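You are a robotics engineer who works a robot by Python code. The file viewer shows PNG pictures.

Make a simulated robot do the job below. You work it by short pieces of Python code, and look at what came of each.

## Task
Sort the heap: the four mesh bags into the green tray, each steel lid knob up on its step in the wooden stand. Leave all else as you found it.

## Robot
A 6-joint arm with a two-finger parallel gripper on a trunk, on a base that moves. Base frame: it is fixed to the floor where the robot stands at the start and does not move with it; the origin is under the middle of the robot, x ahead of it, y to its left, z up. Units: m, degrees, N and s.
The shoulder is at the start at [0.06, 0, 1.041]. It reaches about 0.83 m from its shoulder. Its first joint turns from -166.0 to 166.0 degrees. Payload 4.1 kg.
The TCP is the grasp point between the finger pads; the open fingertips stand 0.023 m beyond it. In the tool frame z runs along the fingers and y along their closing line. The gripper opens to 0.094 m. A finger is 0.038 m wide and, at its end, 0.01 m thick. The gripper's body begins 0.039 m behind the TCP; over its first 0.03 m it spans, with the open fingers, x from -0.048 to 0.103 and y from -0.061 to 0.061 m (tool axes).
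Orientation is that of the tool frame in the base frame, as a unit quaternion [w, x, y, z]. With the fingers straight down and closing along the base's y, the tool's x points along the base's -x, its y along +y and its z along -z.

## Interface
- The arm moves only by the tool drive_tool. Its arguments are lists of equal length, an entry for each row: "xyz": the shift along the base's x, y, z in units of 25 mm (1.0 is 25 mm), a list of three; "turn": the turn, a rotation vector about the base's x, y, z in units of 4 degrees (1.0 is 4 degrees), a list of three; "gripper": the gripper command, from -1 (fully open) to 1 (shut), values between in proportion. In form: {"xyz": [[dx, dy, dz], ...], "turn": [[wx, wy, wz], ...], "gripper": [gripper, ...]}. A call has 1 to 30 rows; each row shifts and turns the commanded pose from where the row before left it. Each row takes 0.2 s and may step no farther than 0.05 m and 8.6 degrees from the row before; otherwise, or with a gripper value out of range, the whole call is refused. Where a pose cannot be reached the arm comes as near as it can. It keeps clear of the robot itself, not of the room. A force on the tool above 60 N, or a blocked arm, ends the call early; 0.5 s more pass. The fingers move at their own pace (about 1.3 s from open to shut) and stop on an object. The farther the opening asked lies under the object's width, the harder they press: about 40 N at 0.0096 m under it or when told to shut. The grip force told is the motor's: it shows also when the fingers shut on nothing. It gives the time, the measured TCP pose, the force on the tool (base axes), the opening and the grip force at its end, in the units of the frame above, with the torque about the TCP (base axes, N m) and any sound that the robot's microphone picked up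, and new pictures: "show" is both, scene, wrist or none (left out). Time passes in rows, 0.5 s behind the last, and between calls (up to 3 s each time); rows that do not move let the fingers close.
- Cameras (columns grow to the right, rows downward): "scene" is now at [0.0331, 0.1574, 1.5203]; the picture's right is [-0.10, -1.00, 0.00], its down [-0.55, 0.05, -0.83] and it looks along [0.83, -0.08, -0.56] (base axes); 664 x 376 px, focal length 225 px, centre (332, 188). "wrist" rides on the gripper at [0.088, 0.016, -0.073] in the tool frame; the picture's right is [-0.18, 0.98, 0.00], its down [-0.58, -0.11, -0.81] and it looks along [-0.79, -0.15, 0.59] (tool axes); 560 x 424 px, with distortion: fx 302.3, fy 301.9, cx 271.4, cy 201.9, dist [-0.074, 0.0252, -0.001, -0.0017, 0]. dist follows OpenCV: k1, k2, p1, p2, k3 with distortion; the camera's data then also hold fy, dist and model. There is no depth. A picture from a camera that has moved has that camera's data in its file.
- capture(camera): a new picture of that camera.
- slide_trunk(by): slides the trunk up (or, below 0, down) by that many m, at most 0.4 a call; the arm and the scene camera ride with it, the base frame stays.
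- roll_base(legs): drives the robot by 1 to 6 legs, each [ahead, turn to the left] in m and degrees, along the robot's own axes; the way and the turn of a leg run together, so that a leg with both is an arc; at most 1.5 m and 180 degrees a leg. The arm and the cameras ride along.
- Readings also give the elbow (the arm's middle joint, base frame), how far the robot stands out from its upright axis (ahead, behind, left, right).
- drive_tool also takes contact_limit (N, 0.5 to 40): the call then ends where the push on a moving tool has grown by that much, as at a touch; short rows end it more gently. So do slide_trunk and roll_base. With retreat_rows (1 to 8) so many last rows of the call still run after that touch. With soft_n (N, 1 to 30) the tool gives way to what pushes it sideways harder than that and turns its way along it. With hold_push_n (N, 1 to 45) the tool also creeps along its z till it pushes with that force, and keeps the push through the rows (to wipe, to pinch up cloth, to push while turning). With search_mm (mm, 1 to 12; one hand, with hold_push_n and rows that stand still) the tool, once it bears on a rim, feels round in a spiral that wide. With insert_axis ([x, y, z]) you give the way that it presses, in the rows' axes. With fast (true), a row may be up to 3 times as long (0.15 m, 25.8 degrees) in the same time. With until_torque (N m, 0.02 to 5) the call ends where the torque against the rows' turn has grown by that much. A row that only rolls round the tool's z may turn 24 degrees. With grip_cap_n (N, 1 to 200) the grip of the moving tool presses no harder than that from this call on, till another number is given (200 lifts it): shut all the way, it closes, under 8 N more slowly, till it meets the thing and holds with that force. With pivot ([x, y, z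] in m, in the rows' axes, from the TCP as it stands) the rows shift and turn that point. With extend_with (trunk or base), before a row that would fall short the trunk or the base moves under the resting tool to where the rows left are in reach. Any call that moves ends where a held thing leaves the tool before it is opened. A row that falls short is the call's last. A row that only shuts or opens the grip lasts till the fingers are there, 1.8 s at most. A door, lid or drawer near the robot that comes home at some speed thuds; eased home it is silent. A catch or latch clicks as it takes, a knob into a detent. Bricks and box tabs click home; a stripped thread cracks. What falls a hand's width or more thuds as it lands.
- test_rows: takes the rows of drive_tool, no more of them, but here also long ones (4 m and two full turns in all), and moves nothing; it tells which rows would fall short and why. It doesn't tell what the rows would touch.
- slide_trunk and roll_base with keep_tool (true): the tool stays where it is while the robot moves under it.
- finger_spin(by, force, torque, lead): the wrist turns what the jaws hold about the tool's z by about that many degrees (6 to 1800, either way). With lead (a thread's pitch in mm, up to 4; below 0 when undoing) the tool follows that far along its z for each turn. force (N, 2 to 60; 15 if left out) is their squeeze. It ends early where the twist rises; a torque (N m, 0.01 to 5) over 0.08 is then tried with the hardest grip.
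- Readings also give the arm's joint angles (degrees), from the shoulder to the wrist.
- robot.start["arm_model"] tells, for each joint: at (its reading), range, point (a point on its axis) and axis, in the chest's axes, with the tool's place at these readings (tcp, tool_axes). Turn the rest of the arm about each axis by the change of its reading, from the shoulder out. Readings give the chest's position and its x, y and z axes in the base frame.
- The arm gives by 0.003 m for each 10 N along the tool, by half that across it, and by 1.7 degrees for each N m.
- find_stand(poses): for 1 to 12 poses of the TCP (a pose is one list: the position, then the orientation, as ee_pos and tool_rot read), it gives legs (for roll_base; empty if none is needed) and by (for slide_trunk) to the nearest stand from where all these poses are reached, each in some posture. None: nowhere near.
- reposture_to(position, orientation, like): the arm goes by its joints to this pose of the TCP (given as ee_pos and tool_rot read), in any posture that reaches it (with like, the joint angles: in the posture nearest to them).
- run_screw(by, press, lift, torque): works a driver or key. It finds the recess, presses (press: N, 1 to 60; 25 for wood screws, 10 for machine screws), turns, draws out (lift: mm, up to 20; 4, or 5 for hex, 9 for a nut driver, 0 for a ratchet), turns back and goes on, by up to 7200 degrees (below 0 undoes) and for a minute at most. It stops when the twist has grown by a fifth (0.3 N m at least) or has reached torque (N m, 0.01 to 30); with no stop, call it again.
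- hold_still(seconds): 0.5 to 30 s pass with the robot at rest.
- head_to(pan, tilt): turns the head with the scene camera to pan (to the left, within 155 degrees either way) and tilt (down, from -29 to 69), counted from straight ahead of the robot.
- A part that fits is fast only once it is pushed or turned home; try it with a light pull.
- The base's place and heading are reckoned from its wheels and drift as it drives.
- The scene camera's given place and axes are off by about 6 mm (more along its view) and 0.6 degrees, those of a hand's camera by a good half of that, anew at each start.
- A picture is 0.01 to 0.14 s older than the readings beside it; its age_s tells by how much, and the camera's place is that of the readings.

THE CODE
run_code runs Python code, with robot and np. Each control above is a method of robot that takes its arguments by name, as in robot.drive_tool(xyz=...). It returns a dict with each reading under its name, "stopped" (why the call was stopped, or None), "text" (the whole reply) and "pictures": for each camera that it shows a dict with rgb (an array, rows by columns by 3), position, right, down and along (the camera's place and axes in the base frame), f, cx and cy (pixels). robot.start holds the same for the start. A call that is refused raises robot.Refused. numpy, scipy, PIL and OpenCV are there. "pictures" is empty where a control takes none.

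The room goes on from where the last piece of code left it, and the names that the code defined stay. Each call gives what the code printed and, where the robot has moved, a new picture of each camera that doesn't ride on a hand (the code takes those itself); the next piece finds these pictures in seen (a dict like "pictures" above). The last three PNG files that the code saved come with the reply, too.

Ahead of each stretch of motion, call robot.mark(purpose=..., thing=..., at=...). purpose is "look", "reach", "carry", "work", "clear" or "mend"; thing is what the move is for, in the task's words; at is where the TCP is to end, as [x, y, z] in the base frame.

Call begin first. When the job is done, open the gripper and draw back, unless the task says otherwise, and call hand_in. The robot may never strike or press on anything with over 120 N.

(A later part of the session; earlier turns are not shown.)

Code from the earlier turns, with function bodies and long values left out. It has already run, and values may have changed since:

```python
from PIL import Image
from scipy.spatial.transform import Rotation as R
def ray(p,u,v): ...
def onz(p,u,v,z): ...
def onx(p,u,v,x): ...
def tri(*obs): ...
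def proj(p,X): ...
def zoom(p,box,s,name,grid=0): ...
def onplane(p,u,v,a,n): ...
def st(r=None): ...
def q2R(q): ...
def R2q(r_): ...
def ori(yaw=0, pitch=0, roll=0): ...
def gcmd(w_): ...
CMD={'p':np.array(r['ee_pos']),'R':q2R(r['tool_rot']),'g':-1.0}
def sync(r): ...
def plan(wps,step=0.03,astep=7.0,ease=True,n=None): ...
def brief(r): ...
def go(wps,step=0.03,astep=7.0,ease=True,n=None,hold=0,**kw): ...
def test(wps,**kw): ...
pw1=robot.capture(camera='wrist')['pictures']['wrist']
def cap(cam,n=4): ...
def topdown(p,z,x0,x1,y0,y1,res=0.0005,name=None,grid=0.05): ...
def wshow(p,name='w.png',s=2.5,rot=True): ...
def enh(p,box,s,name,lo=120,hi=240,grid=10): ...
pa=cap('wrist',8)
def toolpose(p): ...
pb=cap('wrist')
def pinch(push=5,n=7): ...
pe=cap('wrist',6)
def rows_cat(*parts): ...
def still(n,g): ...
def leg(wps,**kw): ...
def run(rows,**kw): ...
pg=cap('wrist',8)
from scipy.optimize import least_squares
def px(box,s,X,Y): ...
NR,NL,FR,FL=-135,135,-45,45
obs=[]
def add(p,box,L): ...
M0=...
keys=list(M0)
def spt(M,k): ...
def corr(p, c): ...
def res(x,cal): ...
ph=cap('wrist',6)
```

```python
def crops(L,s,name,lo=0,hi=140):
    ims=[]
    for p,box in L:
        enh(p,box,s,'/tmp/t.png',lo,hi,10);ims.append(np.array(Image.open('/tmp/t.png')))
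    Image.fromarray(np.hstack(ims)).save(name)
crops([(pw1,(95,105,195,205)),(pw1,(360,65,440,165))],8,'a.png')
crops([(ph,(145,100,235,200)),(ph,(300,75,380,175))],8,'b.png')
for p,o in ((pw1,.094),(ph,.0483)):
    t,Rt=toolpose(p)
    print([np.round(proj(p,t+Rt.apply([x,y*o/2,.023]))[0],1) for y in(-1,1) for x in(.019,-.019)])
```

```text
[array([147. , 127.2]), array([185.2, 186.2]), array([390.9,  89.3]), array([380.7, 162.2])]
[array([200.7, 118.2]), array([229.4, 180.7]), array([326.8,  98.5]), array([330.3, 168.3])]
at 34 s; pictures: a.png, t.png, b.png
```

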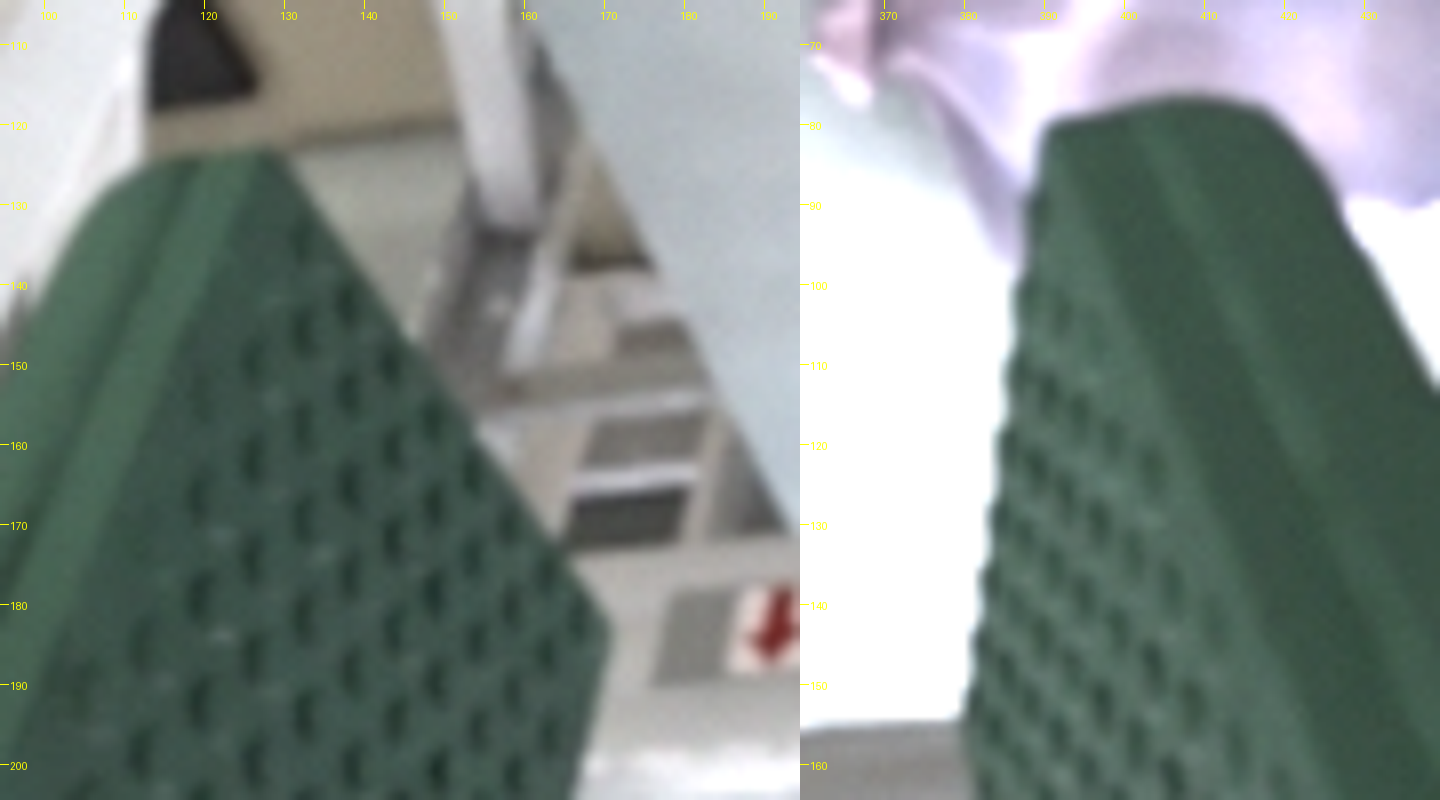

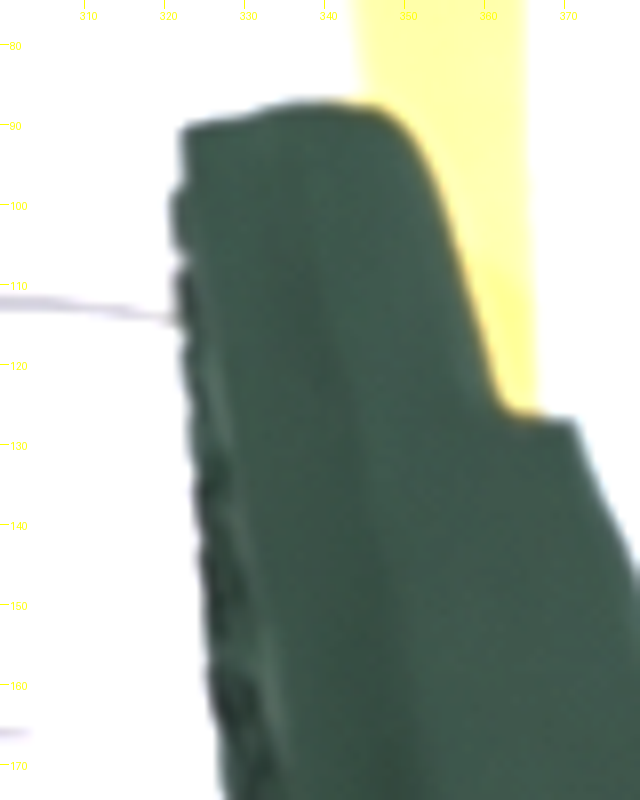

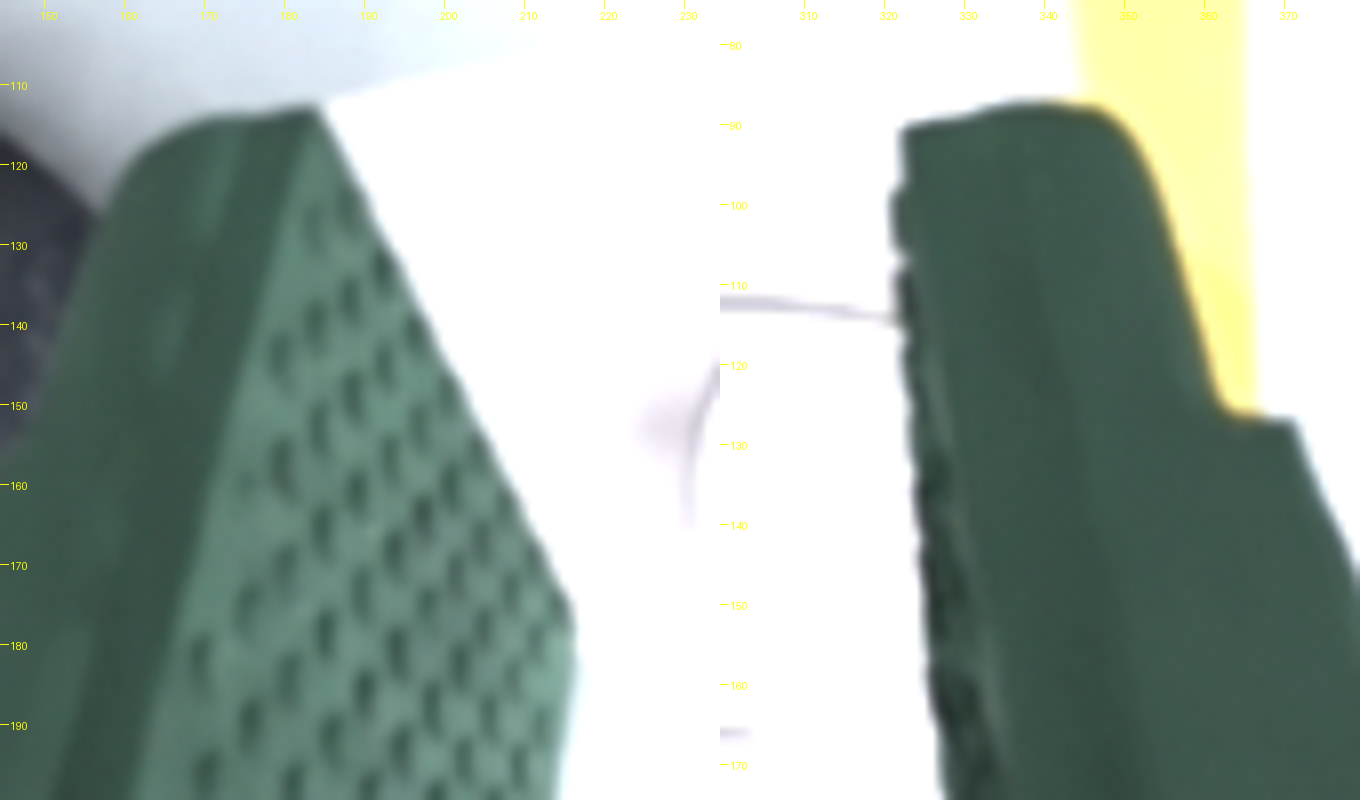

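```python
fo=[(pw1,.094,-1,1,(128.8,122.5)),(pw1,.094,-1,-1,(171,182)),(pw1,.094,1,1,(390,79.7)),(pw1,.094,1,-1,(379.7,155)),(ph,.0483,-1,1,(184.3,112)),(ph,.0483,-1,-1,(216.5,176.5)),(ph,.0483,1,1,(322,90))]
def fres(c,e):
    out=[]
    for p,o,sy,sx,uv in fo:
        t,Rt=toolpose(p);out.append((proj(corr(p,c),t+Rt.apply([sx*e[0],sy*(o/2+e[1]),e[2]]))[0]-uv)*[1,.4 if (sy==1 and sx==-1) else 1])
    return np.r_[np.concatenate(out)/0.7,(e[0]-.019)/.001,e[1]/.003,(e[2]-.023)/.001]
s=least_squares(lambda x:np.r_[fres(x[:6],x[6:]),x[:3]/.003,x[3:6]/.35],[0]*6+[.019,0,.023],x_scale='jac');print(s.x,np.round(s.fun,1))
def jres(x):
    n=len(keys);M=dict(zip(keys,x));c=x[n:n+6];e=x[n+6:n+9];d=x[n+9:].reshape(3,3)
    Q={}
    for p,dd in zip((pg,pe,pa),d):
        q=corr(p,c);q['position']=q['position']+dd;Q[id(p)]=q
    out=np.concatenate([proj(Q[id(p)],spt(M,k))[0]-uv for p,k,uv in obs])/0.6
    return np.r_[out,fres(c,e),c[:3]/.003,c[3:]/.35,d.ravel()/.0007]
s=least_squares(jres,list(M0.values())+[0]*6+[.019,0,.023]+[0]*9,x_scale='jac');n=len(keys)
M=dict(zip(keys,s.x));print({k:round(float(v),4) for k,v in M.items()});print(s.x[n:n+9],s.x[n+9:],np.sqrt(np.mean(s.fun**2)))
CAL=s.x[n:n+6].copy()
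```

```text
[-0.0057  0.0027  0.0021 -0.0871 -0.1593  0.0163  0.0184  0.0013  0.0228] [ 0.3 -0.6 -0.   0.4 -0.4  0.1 -0.   0.4 -0.1  0.5 -0.1 -0.2  0.5 -0.3
 -0.6  0.4 -0.2 -1.9  0.9  0.7 -0.2 -0.5  0. ]
{'cx': 0.7383, 'cy': -0.4198, 'psi': -3.3278, 'w': 0.0088, 'Ro': 0.0638, 'r1': 0.0437, 'r2': 0.0488, 'r3': 0.0533, 'r4': 0.0557, 'B': 0.08, 'z0': 0.9142, 'z1c': 0.9395, 'z1': 0.9403, 'z2c': 0.9617, 'z2': 0.9625, 'z3': 0.9732}
[-0.0052  0.0028  0.0026 -0.1149 -0.533   0.1122  0.0184  0.0013  0.0227] [ 0.0008 -0.0001  0.0003 -0.0003 -0.      0.0004 -0.0005  0.0001 -0.0006] 0.7546121318063113
at 34 s; pictures: none, as the robot has not moved
```

```python
def C(p): return corr(p,CAL)
def circ(P):
    P=np.array(P)[:,:2];A=np.c_[2*P,np.ones(len(P))];s=np.linalg.lstsq(A,(P**2).sum(1),rcond=None)[0]
    r_=np.sqrt(s[2]+s[0]**2+s[1]**2);return s[:2],r_,np.std(np.linalg.norm(P-s[:2],axis=1))
def snap(p,pts,half=3,sign=0):
    return pts
enh(ph,(170,60,380,215),7,'a.png',130,220)
print(tri((C(pb),385,134),(C(pa),346.5,167.5)),tri((C(pb),385.5,113),(C(pa),348.5,158.5)))
print('small knob',tri((C(ph),488,35.5),(C(pa),511,73)))
for z in (0.908,0.912):
    print(z,'medium before',circ([onz(C(pa),u,v,z) for u,v in [(338,29.5),(300,39),(276,62),(268,92),(275,118),(300,136),(325,139.5),(385,54),(391,75),(365,35)]]))
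    print(z,'small',circ([onz(C(pa),u,v,z) for u,v in [(443.5,85),(448,60),(464,39),(486,23),(555,35),(549,60),(530,86),(500,108),(475,113),(452,106)]]))
    print(z,'small h',circ([onz(C(ph),u,v,z) for u,v in [(389,45),(391,22),(398,2),(394,75),(411,94),(440,101),(480,94),(520,73),(550,48)]]))
```

```text
(array([ 0.8077, -0.2098,  0.909 ]), [0.0009, 0.0009]) (array([ 0.798 , -0.207 ,  0.9066]), [0.0005, 0.0005])
small knob (array([ 0.7345, -0.0875,  0.9153]), [0.0006, 0.0006])
0.908 medium before (array([ 0.7196, -0.2155]), np.float64(0.04682005514720876), np.float64(0.000519797088440903))
0.908 small (array([ 0.7333, -0.0957]), np.float64(0.03816259191348743), np.float64(0.001978483951001045))
0.908 small h (array([ 0.7333, -0.0858]), np.float64(0.04373239347162823), np.float64(0.00028736420728728653))
0.912 medium before (array([ 0.7167, -0.2155]), np.float64(0.045879023218108744), np.float64(0.0005093497351573913))
0.912 small (array([ 0.7302, -0.0982]), np.float64(0.03739556553184864), np.float64(0.0019387185862817862))
0.912 small h (array([ 0.7301, -0.0857]), np.float64(0.04253709876565312), np.float64(0.0002795099626784718))
at 34 s; pictures: a.png
```

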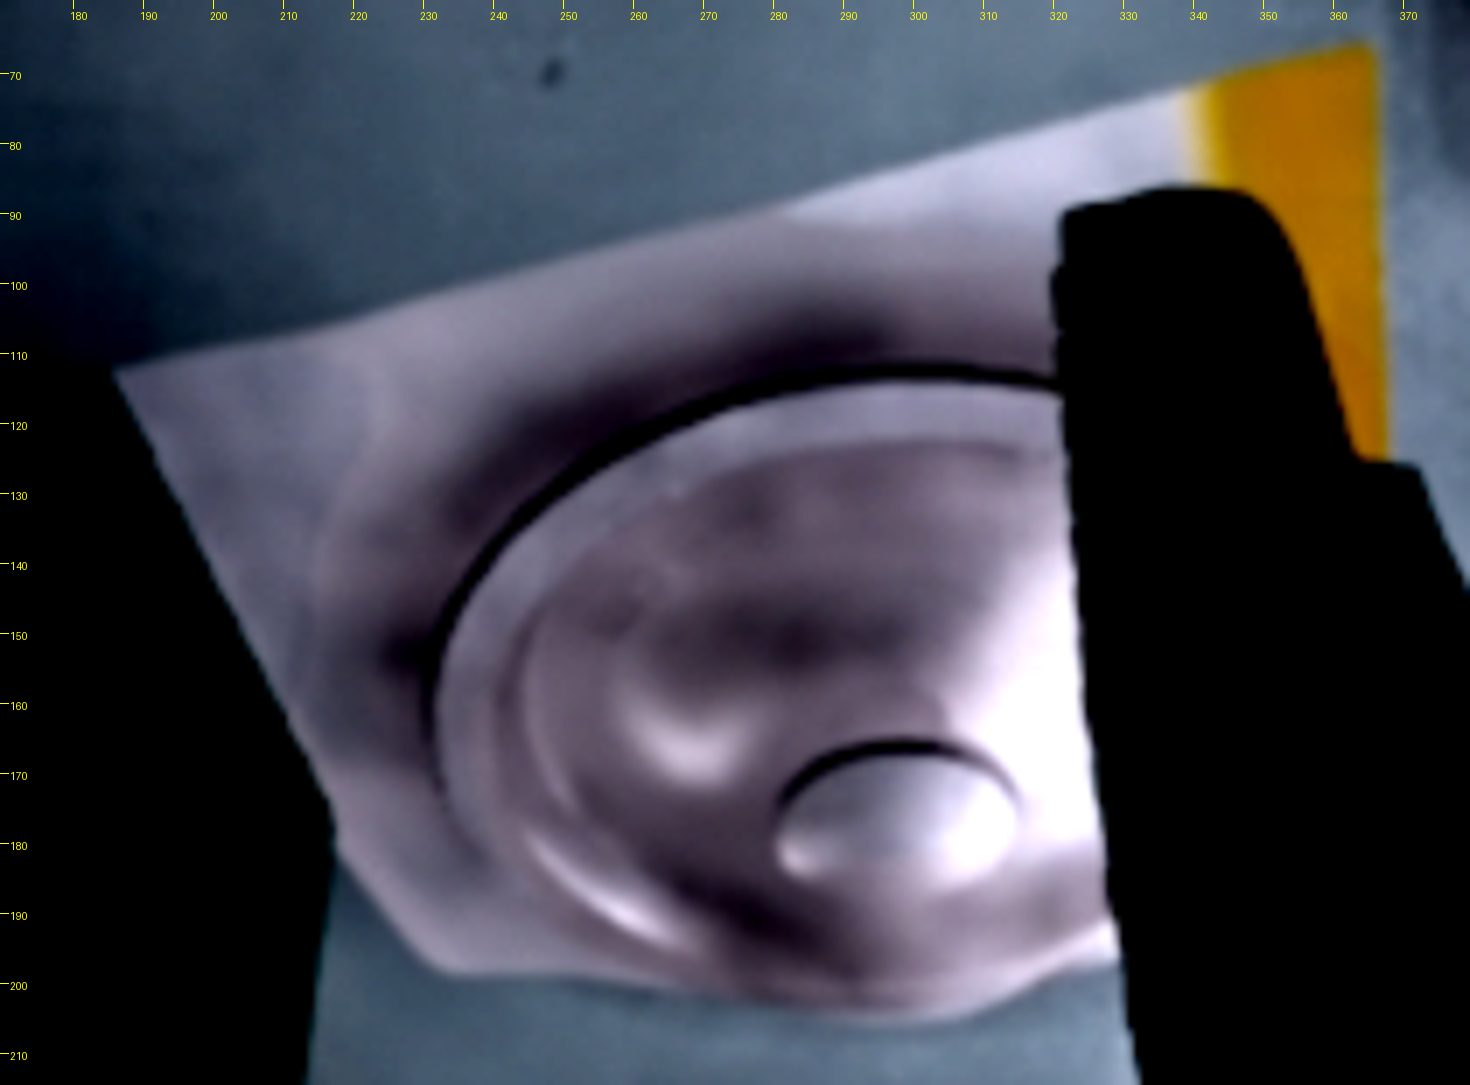

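```python
h=C(ph)
for z in (0.908,0.912):
    print(z,'medium',circ([onz(h,u,v,z) for u,v in [(320,114),(300,112.3),(280,114.5),(260,122),(245,133),(235,146),(231,160),(232,172),(238,183)]]))
A_=onz(h,365,65.5,0.902);C_=onz(h,186,112,0.902);print(A_,C_,onz(h,280,89,.903),onz(h,220,105,.902))
print('tub base',circ([onz(h,u,v,0.901) for u,v in [(65,108),(80,101.5),(97,100),(120,105),(140,114),(155,125)]]))
print('tub top',circ([onz(h,u,v,0.962) for u,v in [(2,185),(10,168),(40,161),(80,168),(120,184),(20,213),(60,235),(95,247)]]))
print('tub top a',circ([onz(C(pa),u,v,0.962) for u,v in [(110,2),(130,22),(160,40),(200,47),(240,37),(265,18),(278,0)]]))
zoom(ph,(0,80,200,280),5,'b.png',10)
```

```text
0.908 medium (array([ 0.7122, -0.2126]), np.float64(0.04763767904262295), np.float64(0.00019668922993289174))
0.912 medium (array([ 0.7095, -0.209 ]), np.float64(0.046335644988584626), np.float64(0.00019131331572845556))
[ 0.7035 -0.1324  0.902 ] [ 0.6287 -0.2093  0.902 ] [ 0.6707 -0.1671  0.903 ] [ 0.6452 -0.1945  0.902 ]
tub base (array([ 0.5939, -0.2611]), np.float64(0.03732387738533349), np.float64(0.00011403580522781948))
tub top (array([ 0.5947, -0.2534]), np.float64(0.04106968492292119), np.float64(0.0016851487620441067))
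tub top a (array([ 0.5967, -0.259 ]), np.float64(0.042544424150394826), np.float64(0.0002987421584863583))
at 34 s; pictures: b.png
```

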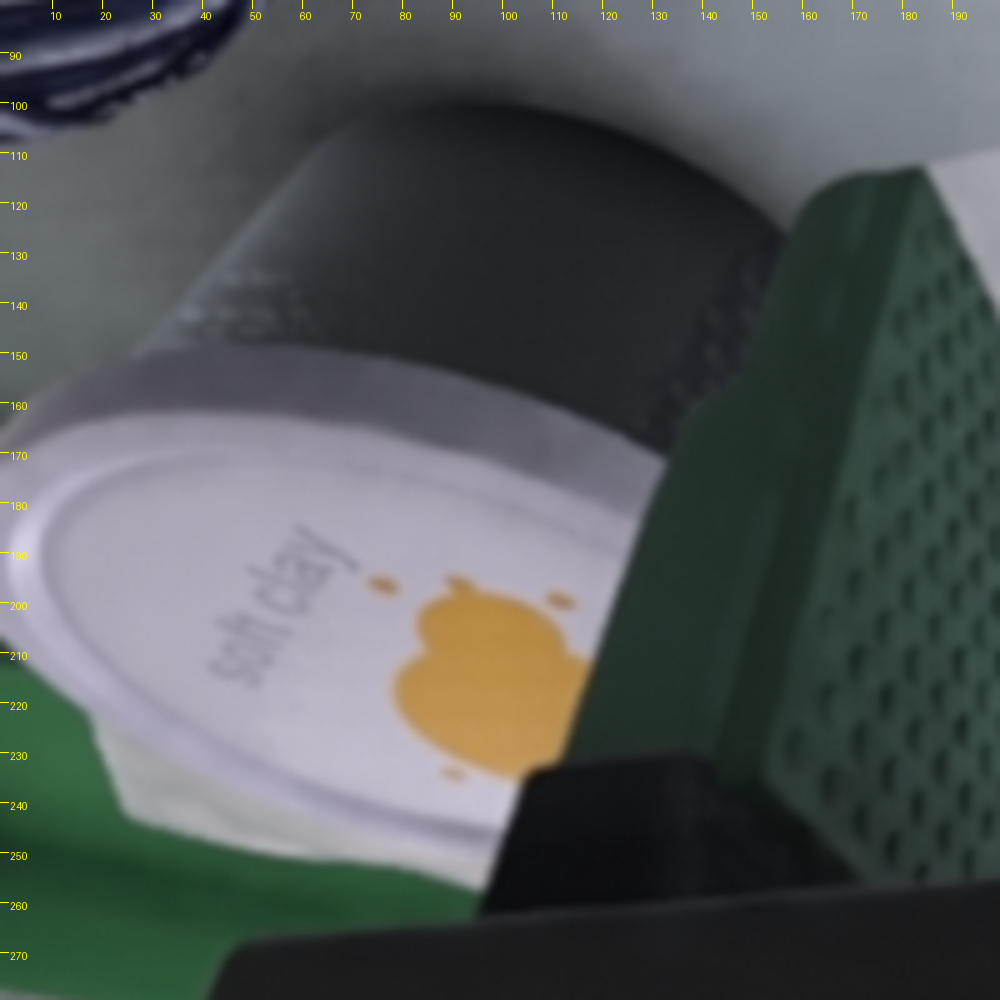

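```python
r=run(leg([([0.6615,-0.164,0.941],ori(-43),gcmd(0.042))],step=0.015))
pi_=cap('wrist',4);zoom(pi_,(100,0,460,240),4,'w.png',20);print(toolpose(pi_)[0])
def overlay(p,z,x0,x1,y0,y1,name,o,res=0.0002,tcp=None,extra=()):
    from PIL import ImageDraw
    im=topdown(C(p),z,x0,x1,y0,y1,res,None,0.02);d=ImageDraw.Draw(im)
    t,Rt=toolpose(p)
    if tcp is not None: t,Rt=np.array(tcp[0]),tcp[1]
    f=lambda P:((y1-P[1])/res,(x1-P[0])/res)
    for sy in(-1,1):
        d.polygon([f(t+Rt.apply([a,sy*b,.023])) for a,b in((.019,o/2),(-.019,o/2),(-.019,o/2+.01),(.019,o/2+.01))],outline='red')
    for c,r_ in extra:
        d.line([f((c[0]+r_*np.cos(a),c[1]+r_*np.sin(a))) for a in np.linspace(0,2*np.pi,90)],fill='cyan')
    im.save(name)
overlay(pi_,0.908,0.60,0.76,-0.27,-0.10,'c.png',0.042)
```

```text
err [-0.0042 -0.0023  0.0001]
stop None | pos [0.6573, -0.1663, 0.9411] ypr [-42.8   0.2   0.2] F [1.3, 0.1, -0.5] T [0.03, -0.01, -0.01] open 0.0422 0.0 elbow [0.3327, -0.1857, 1.2163] chest [0.1641, -0.1896, 0.9222] J [-7.2, 13.8, 0.0, 99.1, 0.0, 66.8, 46.4]
  > joints allow a turn about the tool's z of: [120.0, -210.0]
[ 0.6573 -0.1661  0.9407]
at 35 s; pictures: scene, w.png, c.png
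```

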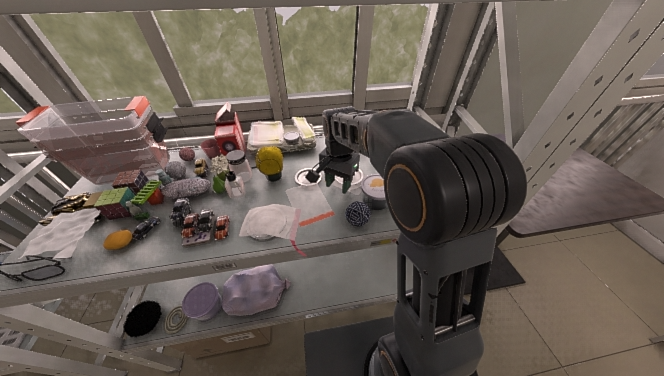

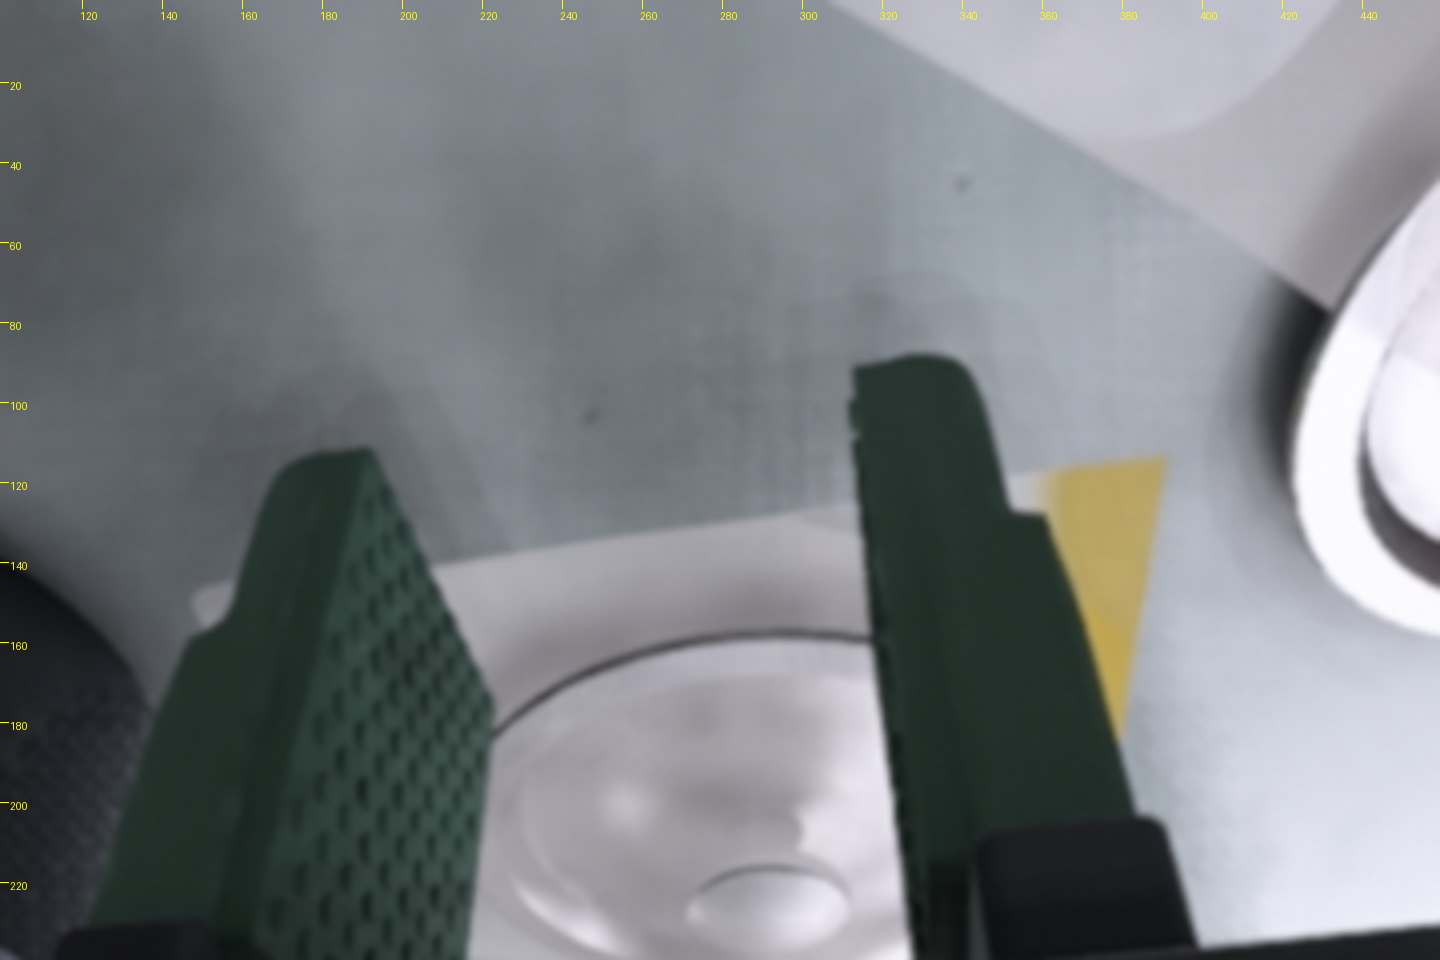

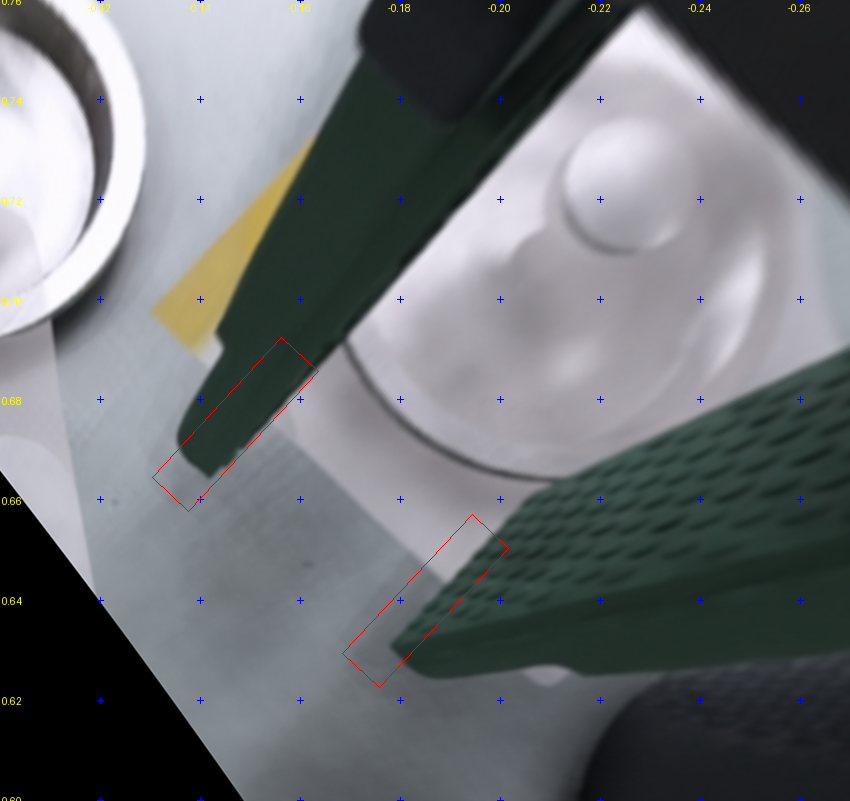

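```python
sync(st())
r=run(leg([(CMD['p']+[0.001,0.0,-0.0135],)],step=0.007,ease=False))
def pinch(push=5,n=5,pre=3):
    return run(rows_cat(still(pre,CMD['g']),still(n,1.0)),hold_push_n=push)
r=pinch(5,5,3)
pj=cap('wrist',2);zoom(pj,(0,0,560,280),2,'w.png',20)
```

```text
err [ 0.0012  0.0009 -0.0004]
stop None | pos [0.6595, -0.1654, 0.9272] ypr [-42.8   0.2   0.2] F [0.8, -0.2, -0.4] T [-0.01, 0.01, -0.02] open 0.0422 0.2 elbow [0.339, -0.19, 1.2113] chest [0.1642, -0.1896, 0.9222] J [-7.3, 14.9, 0.0, 100.2, 0.0, 64.7, 46.5]
  > joints allow a turn about the tool's z of: [120.0, -210.0]
  err [ 0.0011  0.0011 -0.0021]
stop None | pos [0.6594, -0.1652, 0.9255] ypr [-43.1   0.3   0.1] F [-0.2, 0.6, 4.5] T [-0.09, 0.0, -0.06] open 0.0031 10.4 elbow [0.339, -0.19, 1.2113] chest [0.1639, -0.1896, 0.9222] J [-7.3, 15.1, 0.0, 100.4, -0.2, 64.3, 46.8]
  > mean force: [-0.28, 0.03, 4.66]
  > joints allow a turn about the tool's z of: [120.0, -210.0]
at 42 s; pictures: scene, w.png
```

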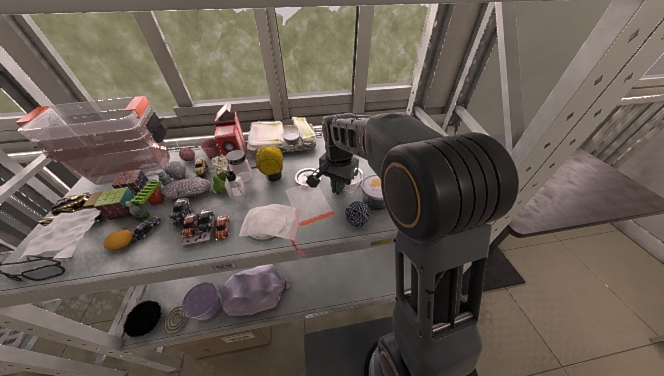

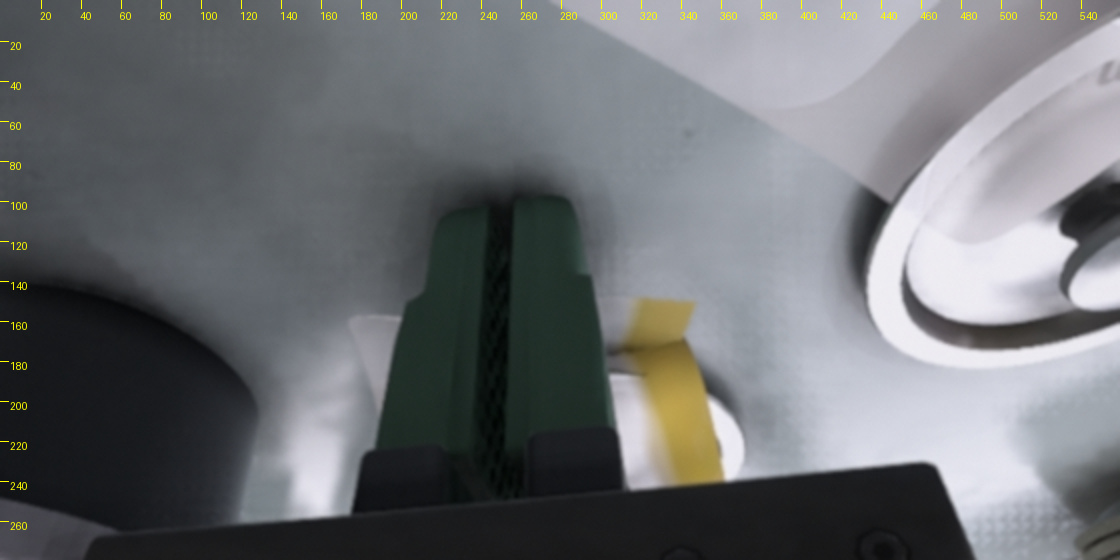

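```python
robot.mark(purpose="carry",thing="mesh bag (second yellow) to the green tray",at=[0.53,-0.41,0.95])
r=run(leg([([0.657,-0.163,0.965],),([0.65,-0.175,1.025],ori(-38)),([0.62,-0.235,1.07],ori(-25))],step=0.025))
pk=cap('wrist',2);zoom(pk,(0,0,560,280),2,'w.png',20)
ps=cap('scene',4);zoom(ps,(260,90,440,240),7,'a.png',10)
```

```text
err [-0.0028 -0.0005 -0.0036]
stop None | pos [0.6172, -0.2355, 1.0664] ypr [-25.    0.1   0.1] F [-0.5, -1.3, -0.8] T [-0.02, -0.01, -0.01] open 0.003 10.4 elbow [0.2816, -0.1974, 1.2308] chest [0.1641, -0.1897, 0.9222] J [2.5, 4.1, 0.0, 89.7, 0.0, 86.0, 18.8]
  > joints allow a turn about the tool's z of: [150.0, -190.0]
at 45 s; pictures: scene, w.png, a.png
```

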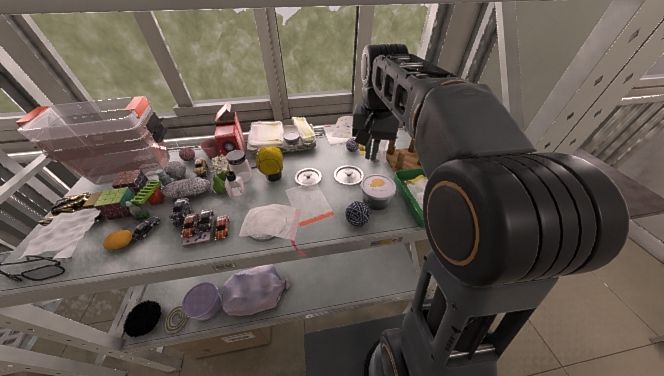

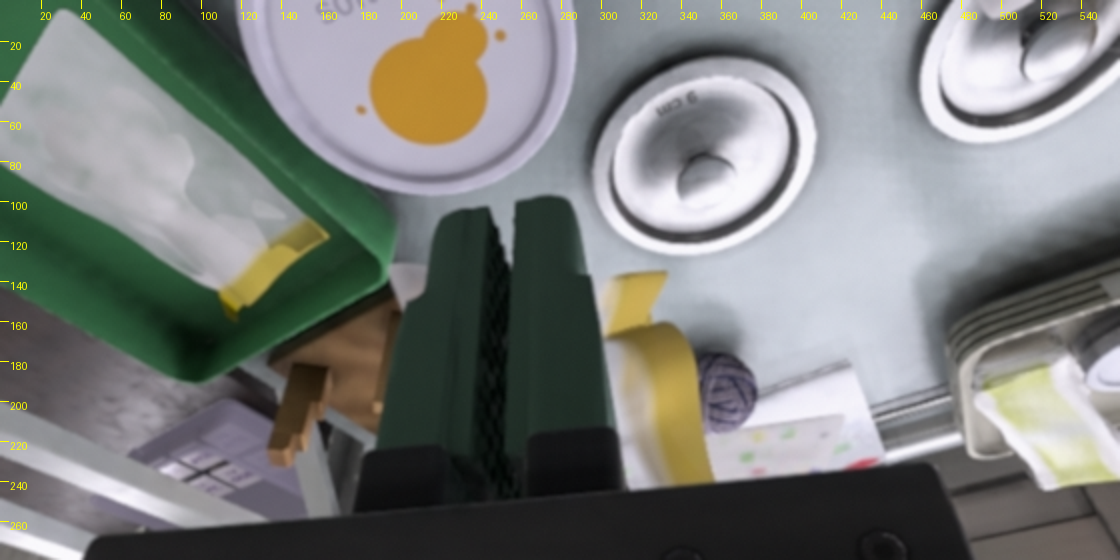

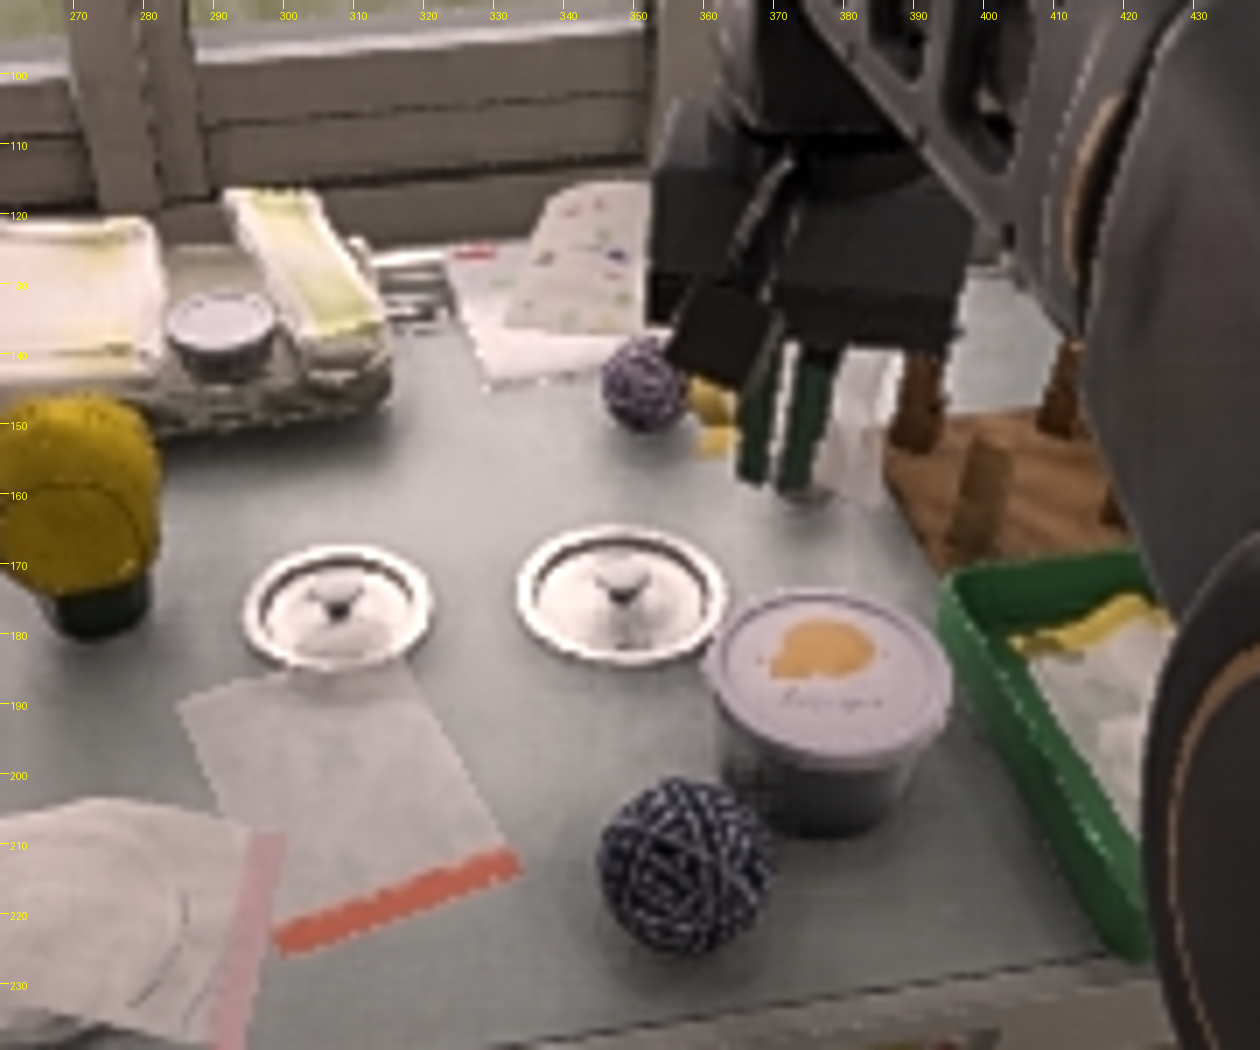

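```python
r=run(leg([([0.55,-0.37,1.045],ori(-9)),([0.524,-0.408,0.995],ori(-4)),([0.522,-0.409,0.952],)],step=0.03))
pl=cap('wrist',2);zoom(pl,(0,0,560,280),2,'w.png',20)
ps=cap('scene',4);zoom(ps,(340,120,520,250),7,'a.png',10)
```

```text
err [-0.0003 -0.0014 -0.004 ]
stop None | pos [0.5217, -0.4104, 0.948] ypr [-4.  -0.   0.2] F [-0.6, -0.8, 1.0] T [-0.01, 0.0, 0.0] open 0.003 10.2 elbow [0.2602, -0.2193, 1.2327] chest [0.1641, -0.1897, 0.9222] J [32.6, 2.0, 0.0, 112.6, 0.2, 65.5, -32.3]
  > joints allow a turn about the tool's z of: [200.0, -140.0]
at 48 s; pictures: scene, w.png, a.png
```

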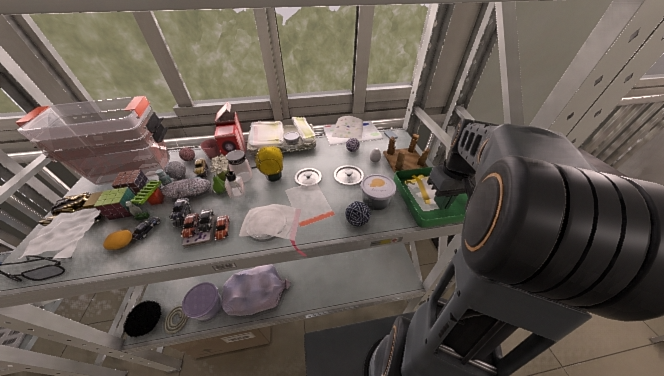

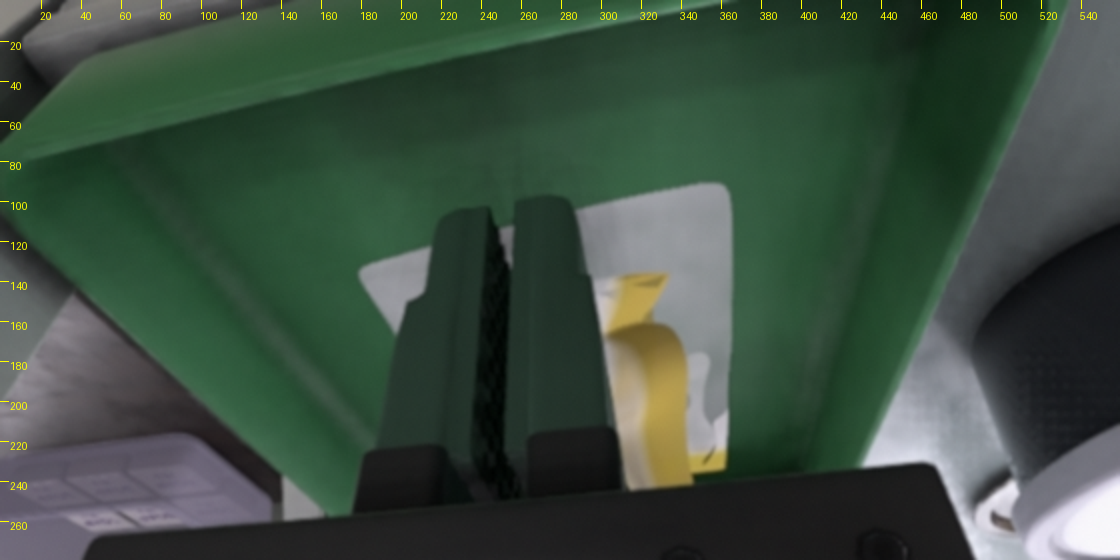

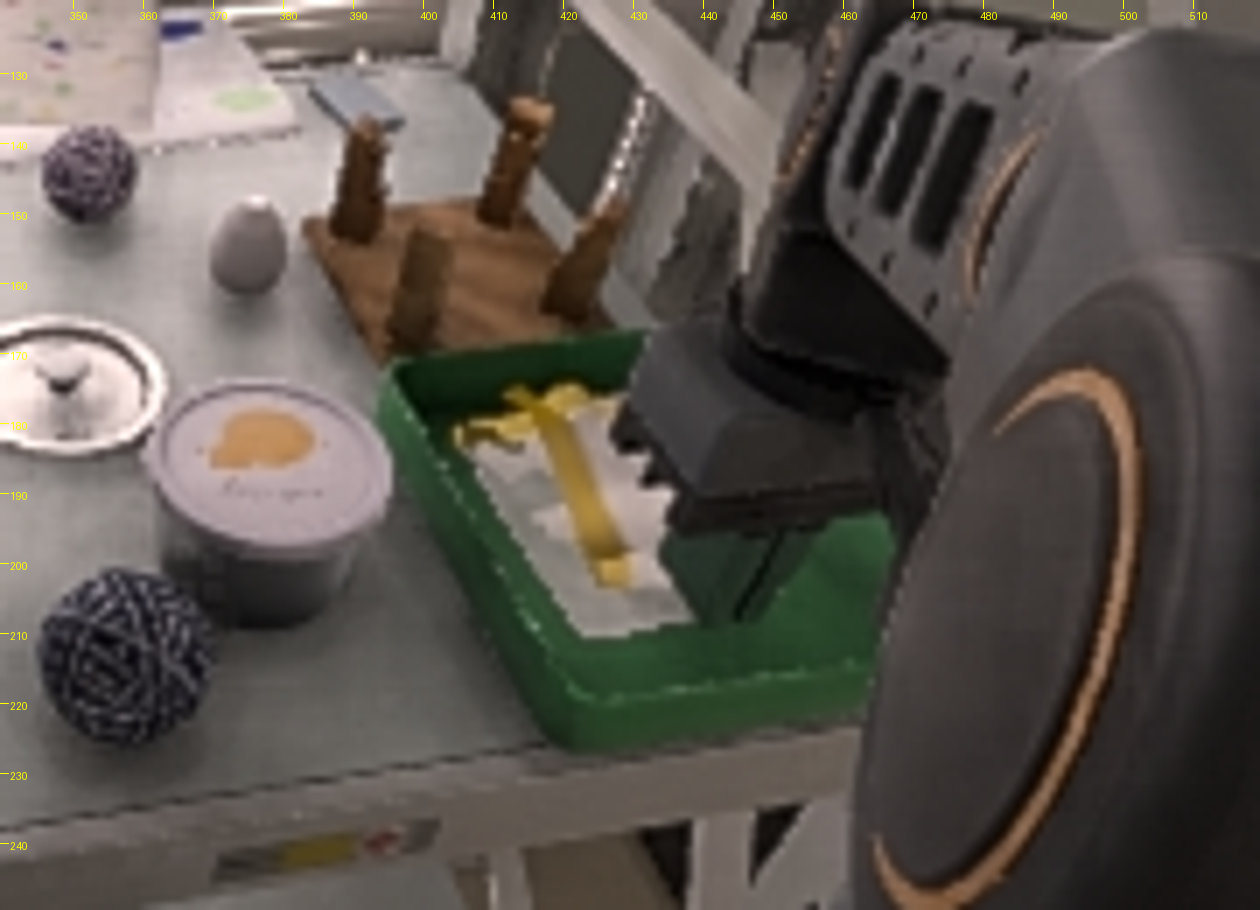

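```python
def run(rows,**kw):
    r=robot.drive_tool(**rows,**kw);st(r);CMD['g']=rows['gripper'][-1]
    e=np.array(r['ee_pos'])-CMD['p'];print('  err',e)
    if r['stopped'] or 'hold_push_n' in kw:
        sync(r)
        if 'hold_push_n' in kw: CMD['p']=CMD['p']-[0,0,0.002]
    else: CMD['p']=CMD['p']+0.5*e
    brief(r);return r
CMD['p']=CMD['p']+[-0.001,-0.001,-0.0035]
robot.mark(purpose="clear",thing="mesh bag (second yellow) in the green tray",at=[0.525,-0.40,1.01])
CMD['g']=gcmd(0.045)
r=run(rows_cat(still(4,CMD['g']),leg([([0.528,-0.395,1.015],)],step=0.025,ease=False)))
robot.mark(purpose="reach",thing="mesh bag (orange)",at=[0.637,-0.078,0.925])
r=run(leg([([0.565,-0.24,1.035],ori(3)),([0.61,-0.088,0.99],ori(11),gcmd(0.042))],step=0.04))
pm=cap('wrist',4);zoom(pm,(0,0,560,280),2,'w.png',20)
overlay(pm,0.902,0.56,0.80,-0.20,0.06,'c.png',0.042,0.00025,([0.637,-0.078,0.925],ori(11)))
ps=cap('scene',4);zoom(ps,(340,120,520,250),6,'a.png',10)
```

```text
err [0.0021 0.0012 0.0032]
stop None | pos [0.5301, -0.3938, 1.0182] ypr [-4.   0.1  0.1] F [0.5, 0.0, 0.4] T [0.01, 0.02, 0.0] open 0.0452 0.1 elbow [0.2478, -0.2106, 1.2356] chest [0.1641, -0.1897, 0.9222] J [29.7, -1.1, 0.0, 104.0, 0.1, 77.1, -29.4]
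  > joints allow a turn about the tool's z of: [200.0, -140.0]
  err [ 0.0003 -0.0001 -0.0009]
stop None | pos [0.6103, -0.0881, 0.9891] ypr [11.  -0.1  0.1] F [0.0, -0.5, 0.3] T [0.0, -0.02, 0.02] open 0.0421 0.0 elbow [0.2875, -0.1746, 1.2308] chest [0.1641, -0.1896, 0.9222] J [-18.9, 5.9, 0.0, 101.0, 0.1, 73.2, 4.3]
  > joints allow a turn about the tool's z of: [160.0, -170.0]
at 53 s; pictures: scene, w.png, c.png, a.png
```

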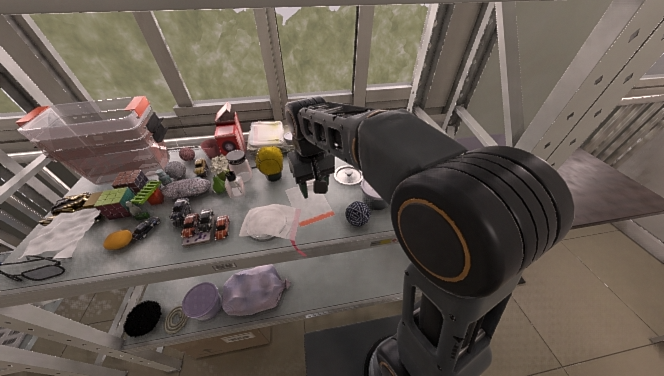

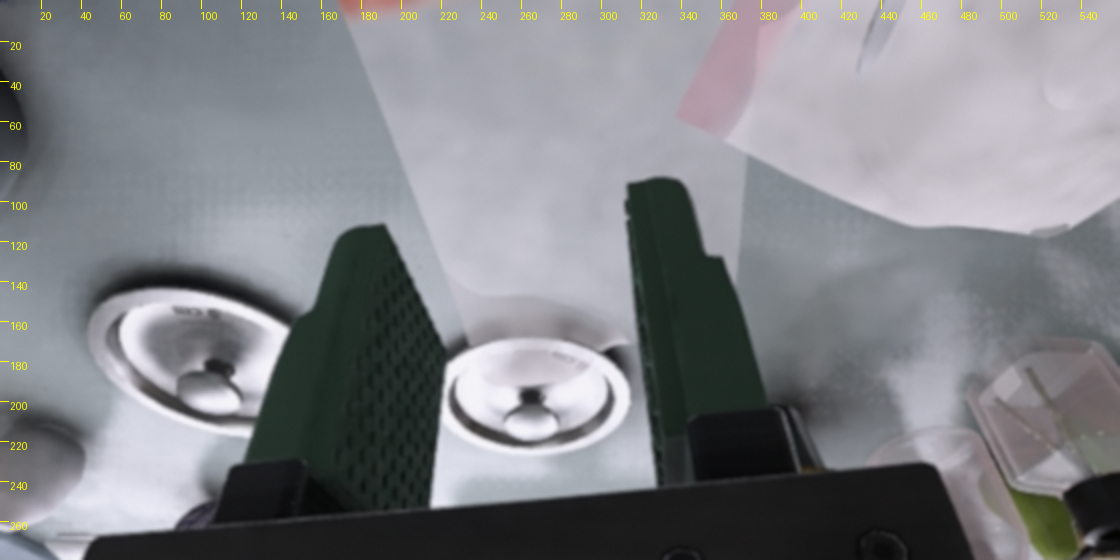

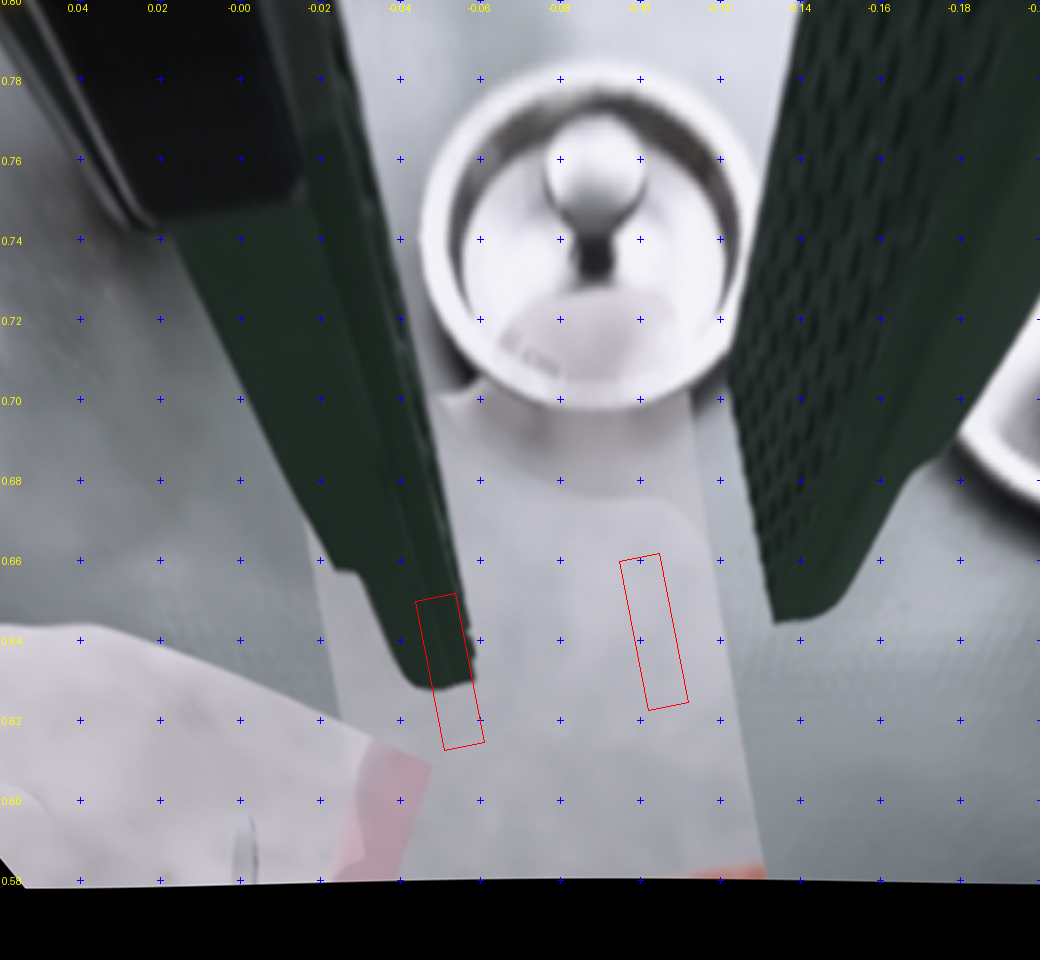

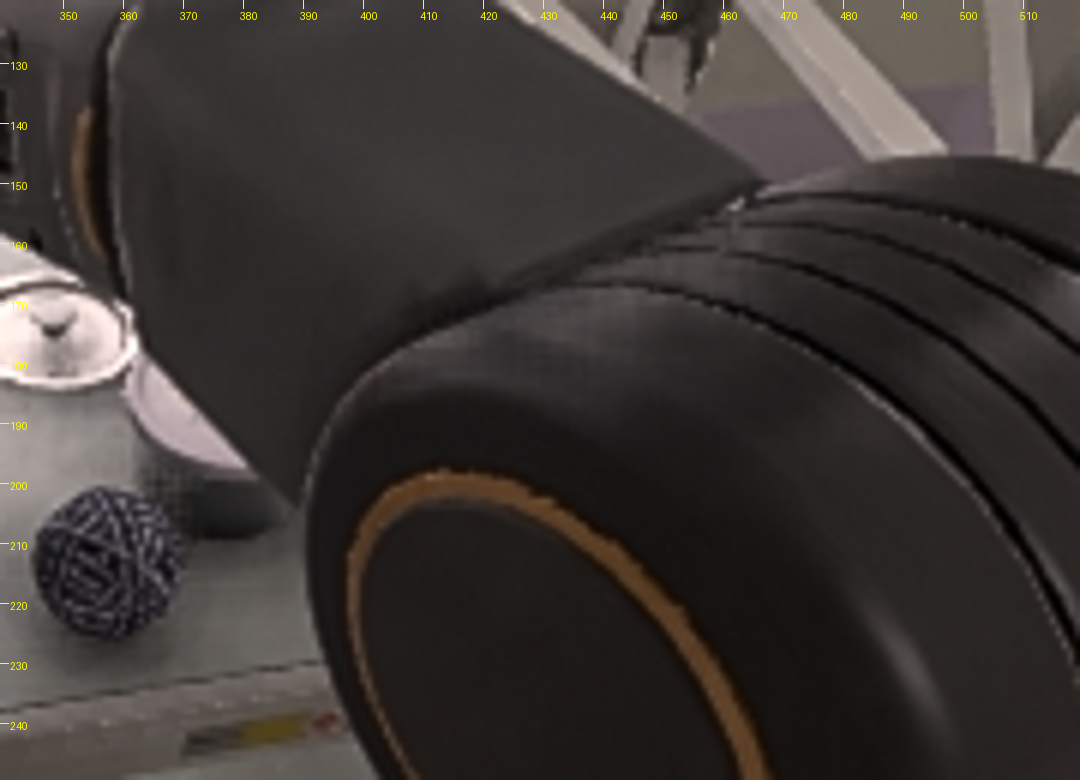

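```python
r=run(leg([([0.638,-0.078,0.955],),([0.642,-0.077,0.928],)],step=0.02))
r=pinch(5,5,2)
pn=cap('wrist',2);zoom(pn,(0,0,560,280),2,'w.png',20)
```

```text
err [-0.0012  0.0009 -0.0013]
stop None | pos [0.6408, -0.0761, 0.9267] ypr [10.9 -0.1  0.1] F [-0.6, 0.3, -0.1] T [-0.01, -0.02, -0.01] open 0.0421 0.0 elbow [0.3348, -0.1642, 1.2143] chest [0.1641, -0.1896, 0.9222] J [-19.3, 14.6, 0.0, 100.5, 0.1, 65.0, 4.6]
  > joints allow a turn about the tool's z of: [160.0, -170.0]
  err [-0.0003  0.001  -0.0016]
stop None | pos [0.6411, -0.0756, 0.9258] ypr [11.   0.3  0.2] F [-0.5, -0.1, 4.5] T [-0.02, 0.04, 0.02] open 0.0043 5.2 elbow [0.3351, -0.1617, 1.2127] chest [0.1639, -0.1897, 0.9222] J [-19.3, 14.7, 0.0, 100.9, 0.2, 64.1, 4.6]
  > mean force: [-0.26, -0.03, 4.75]
  > joints allow a turn about the tool's z of: [160.0, -170.0]
at 61 s; pictures: scene, w.png
```

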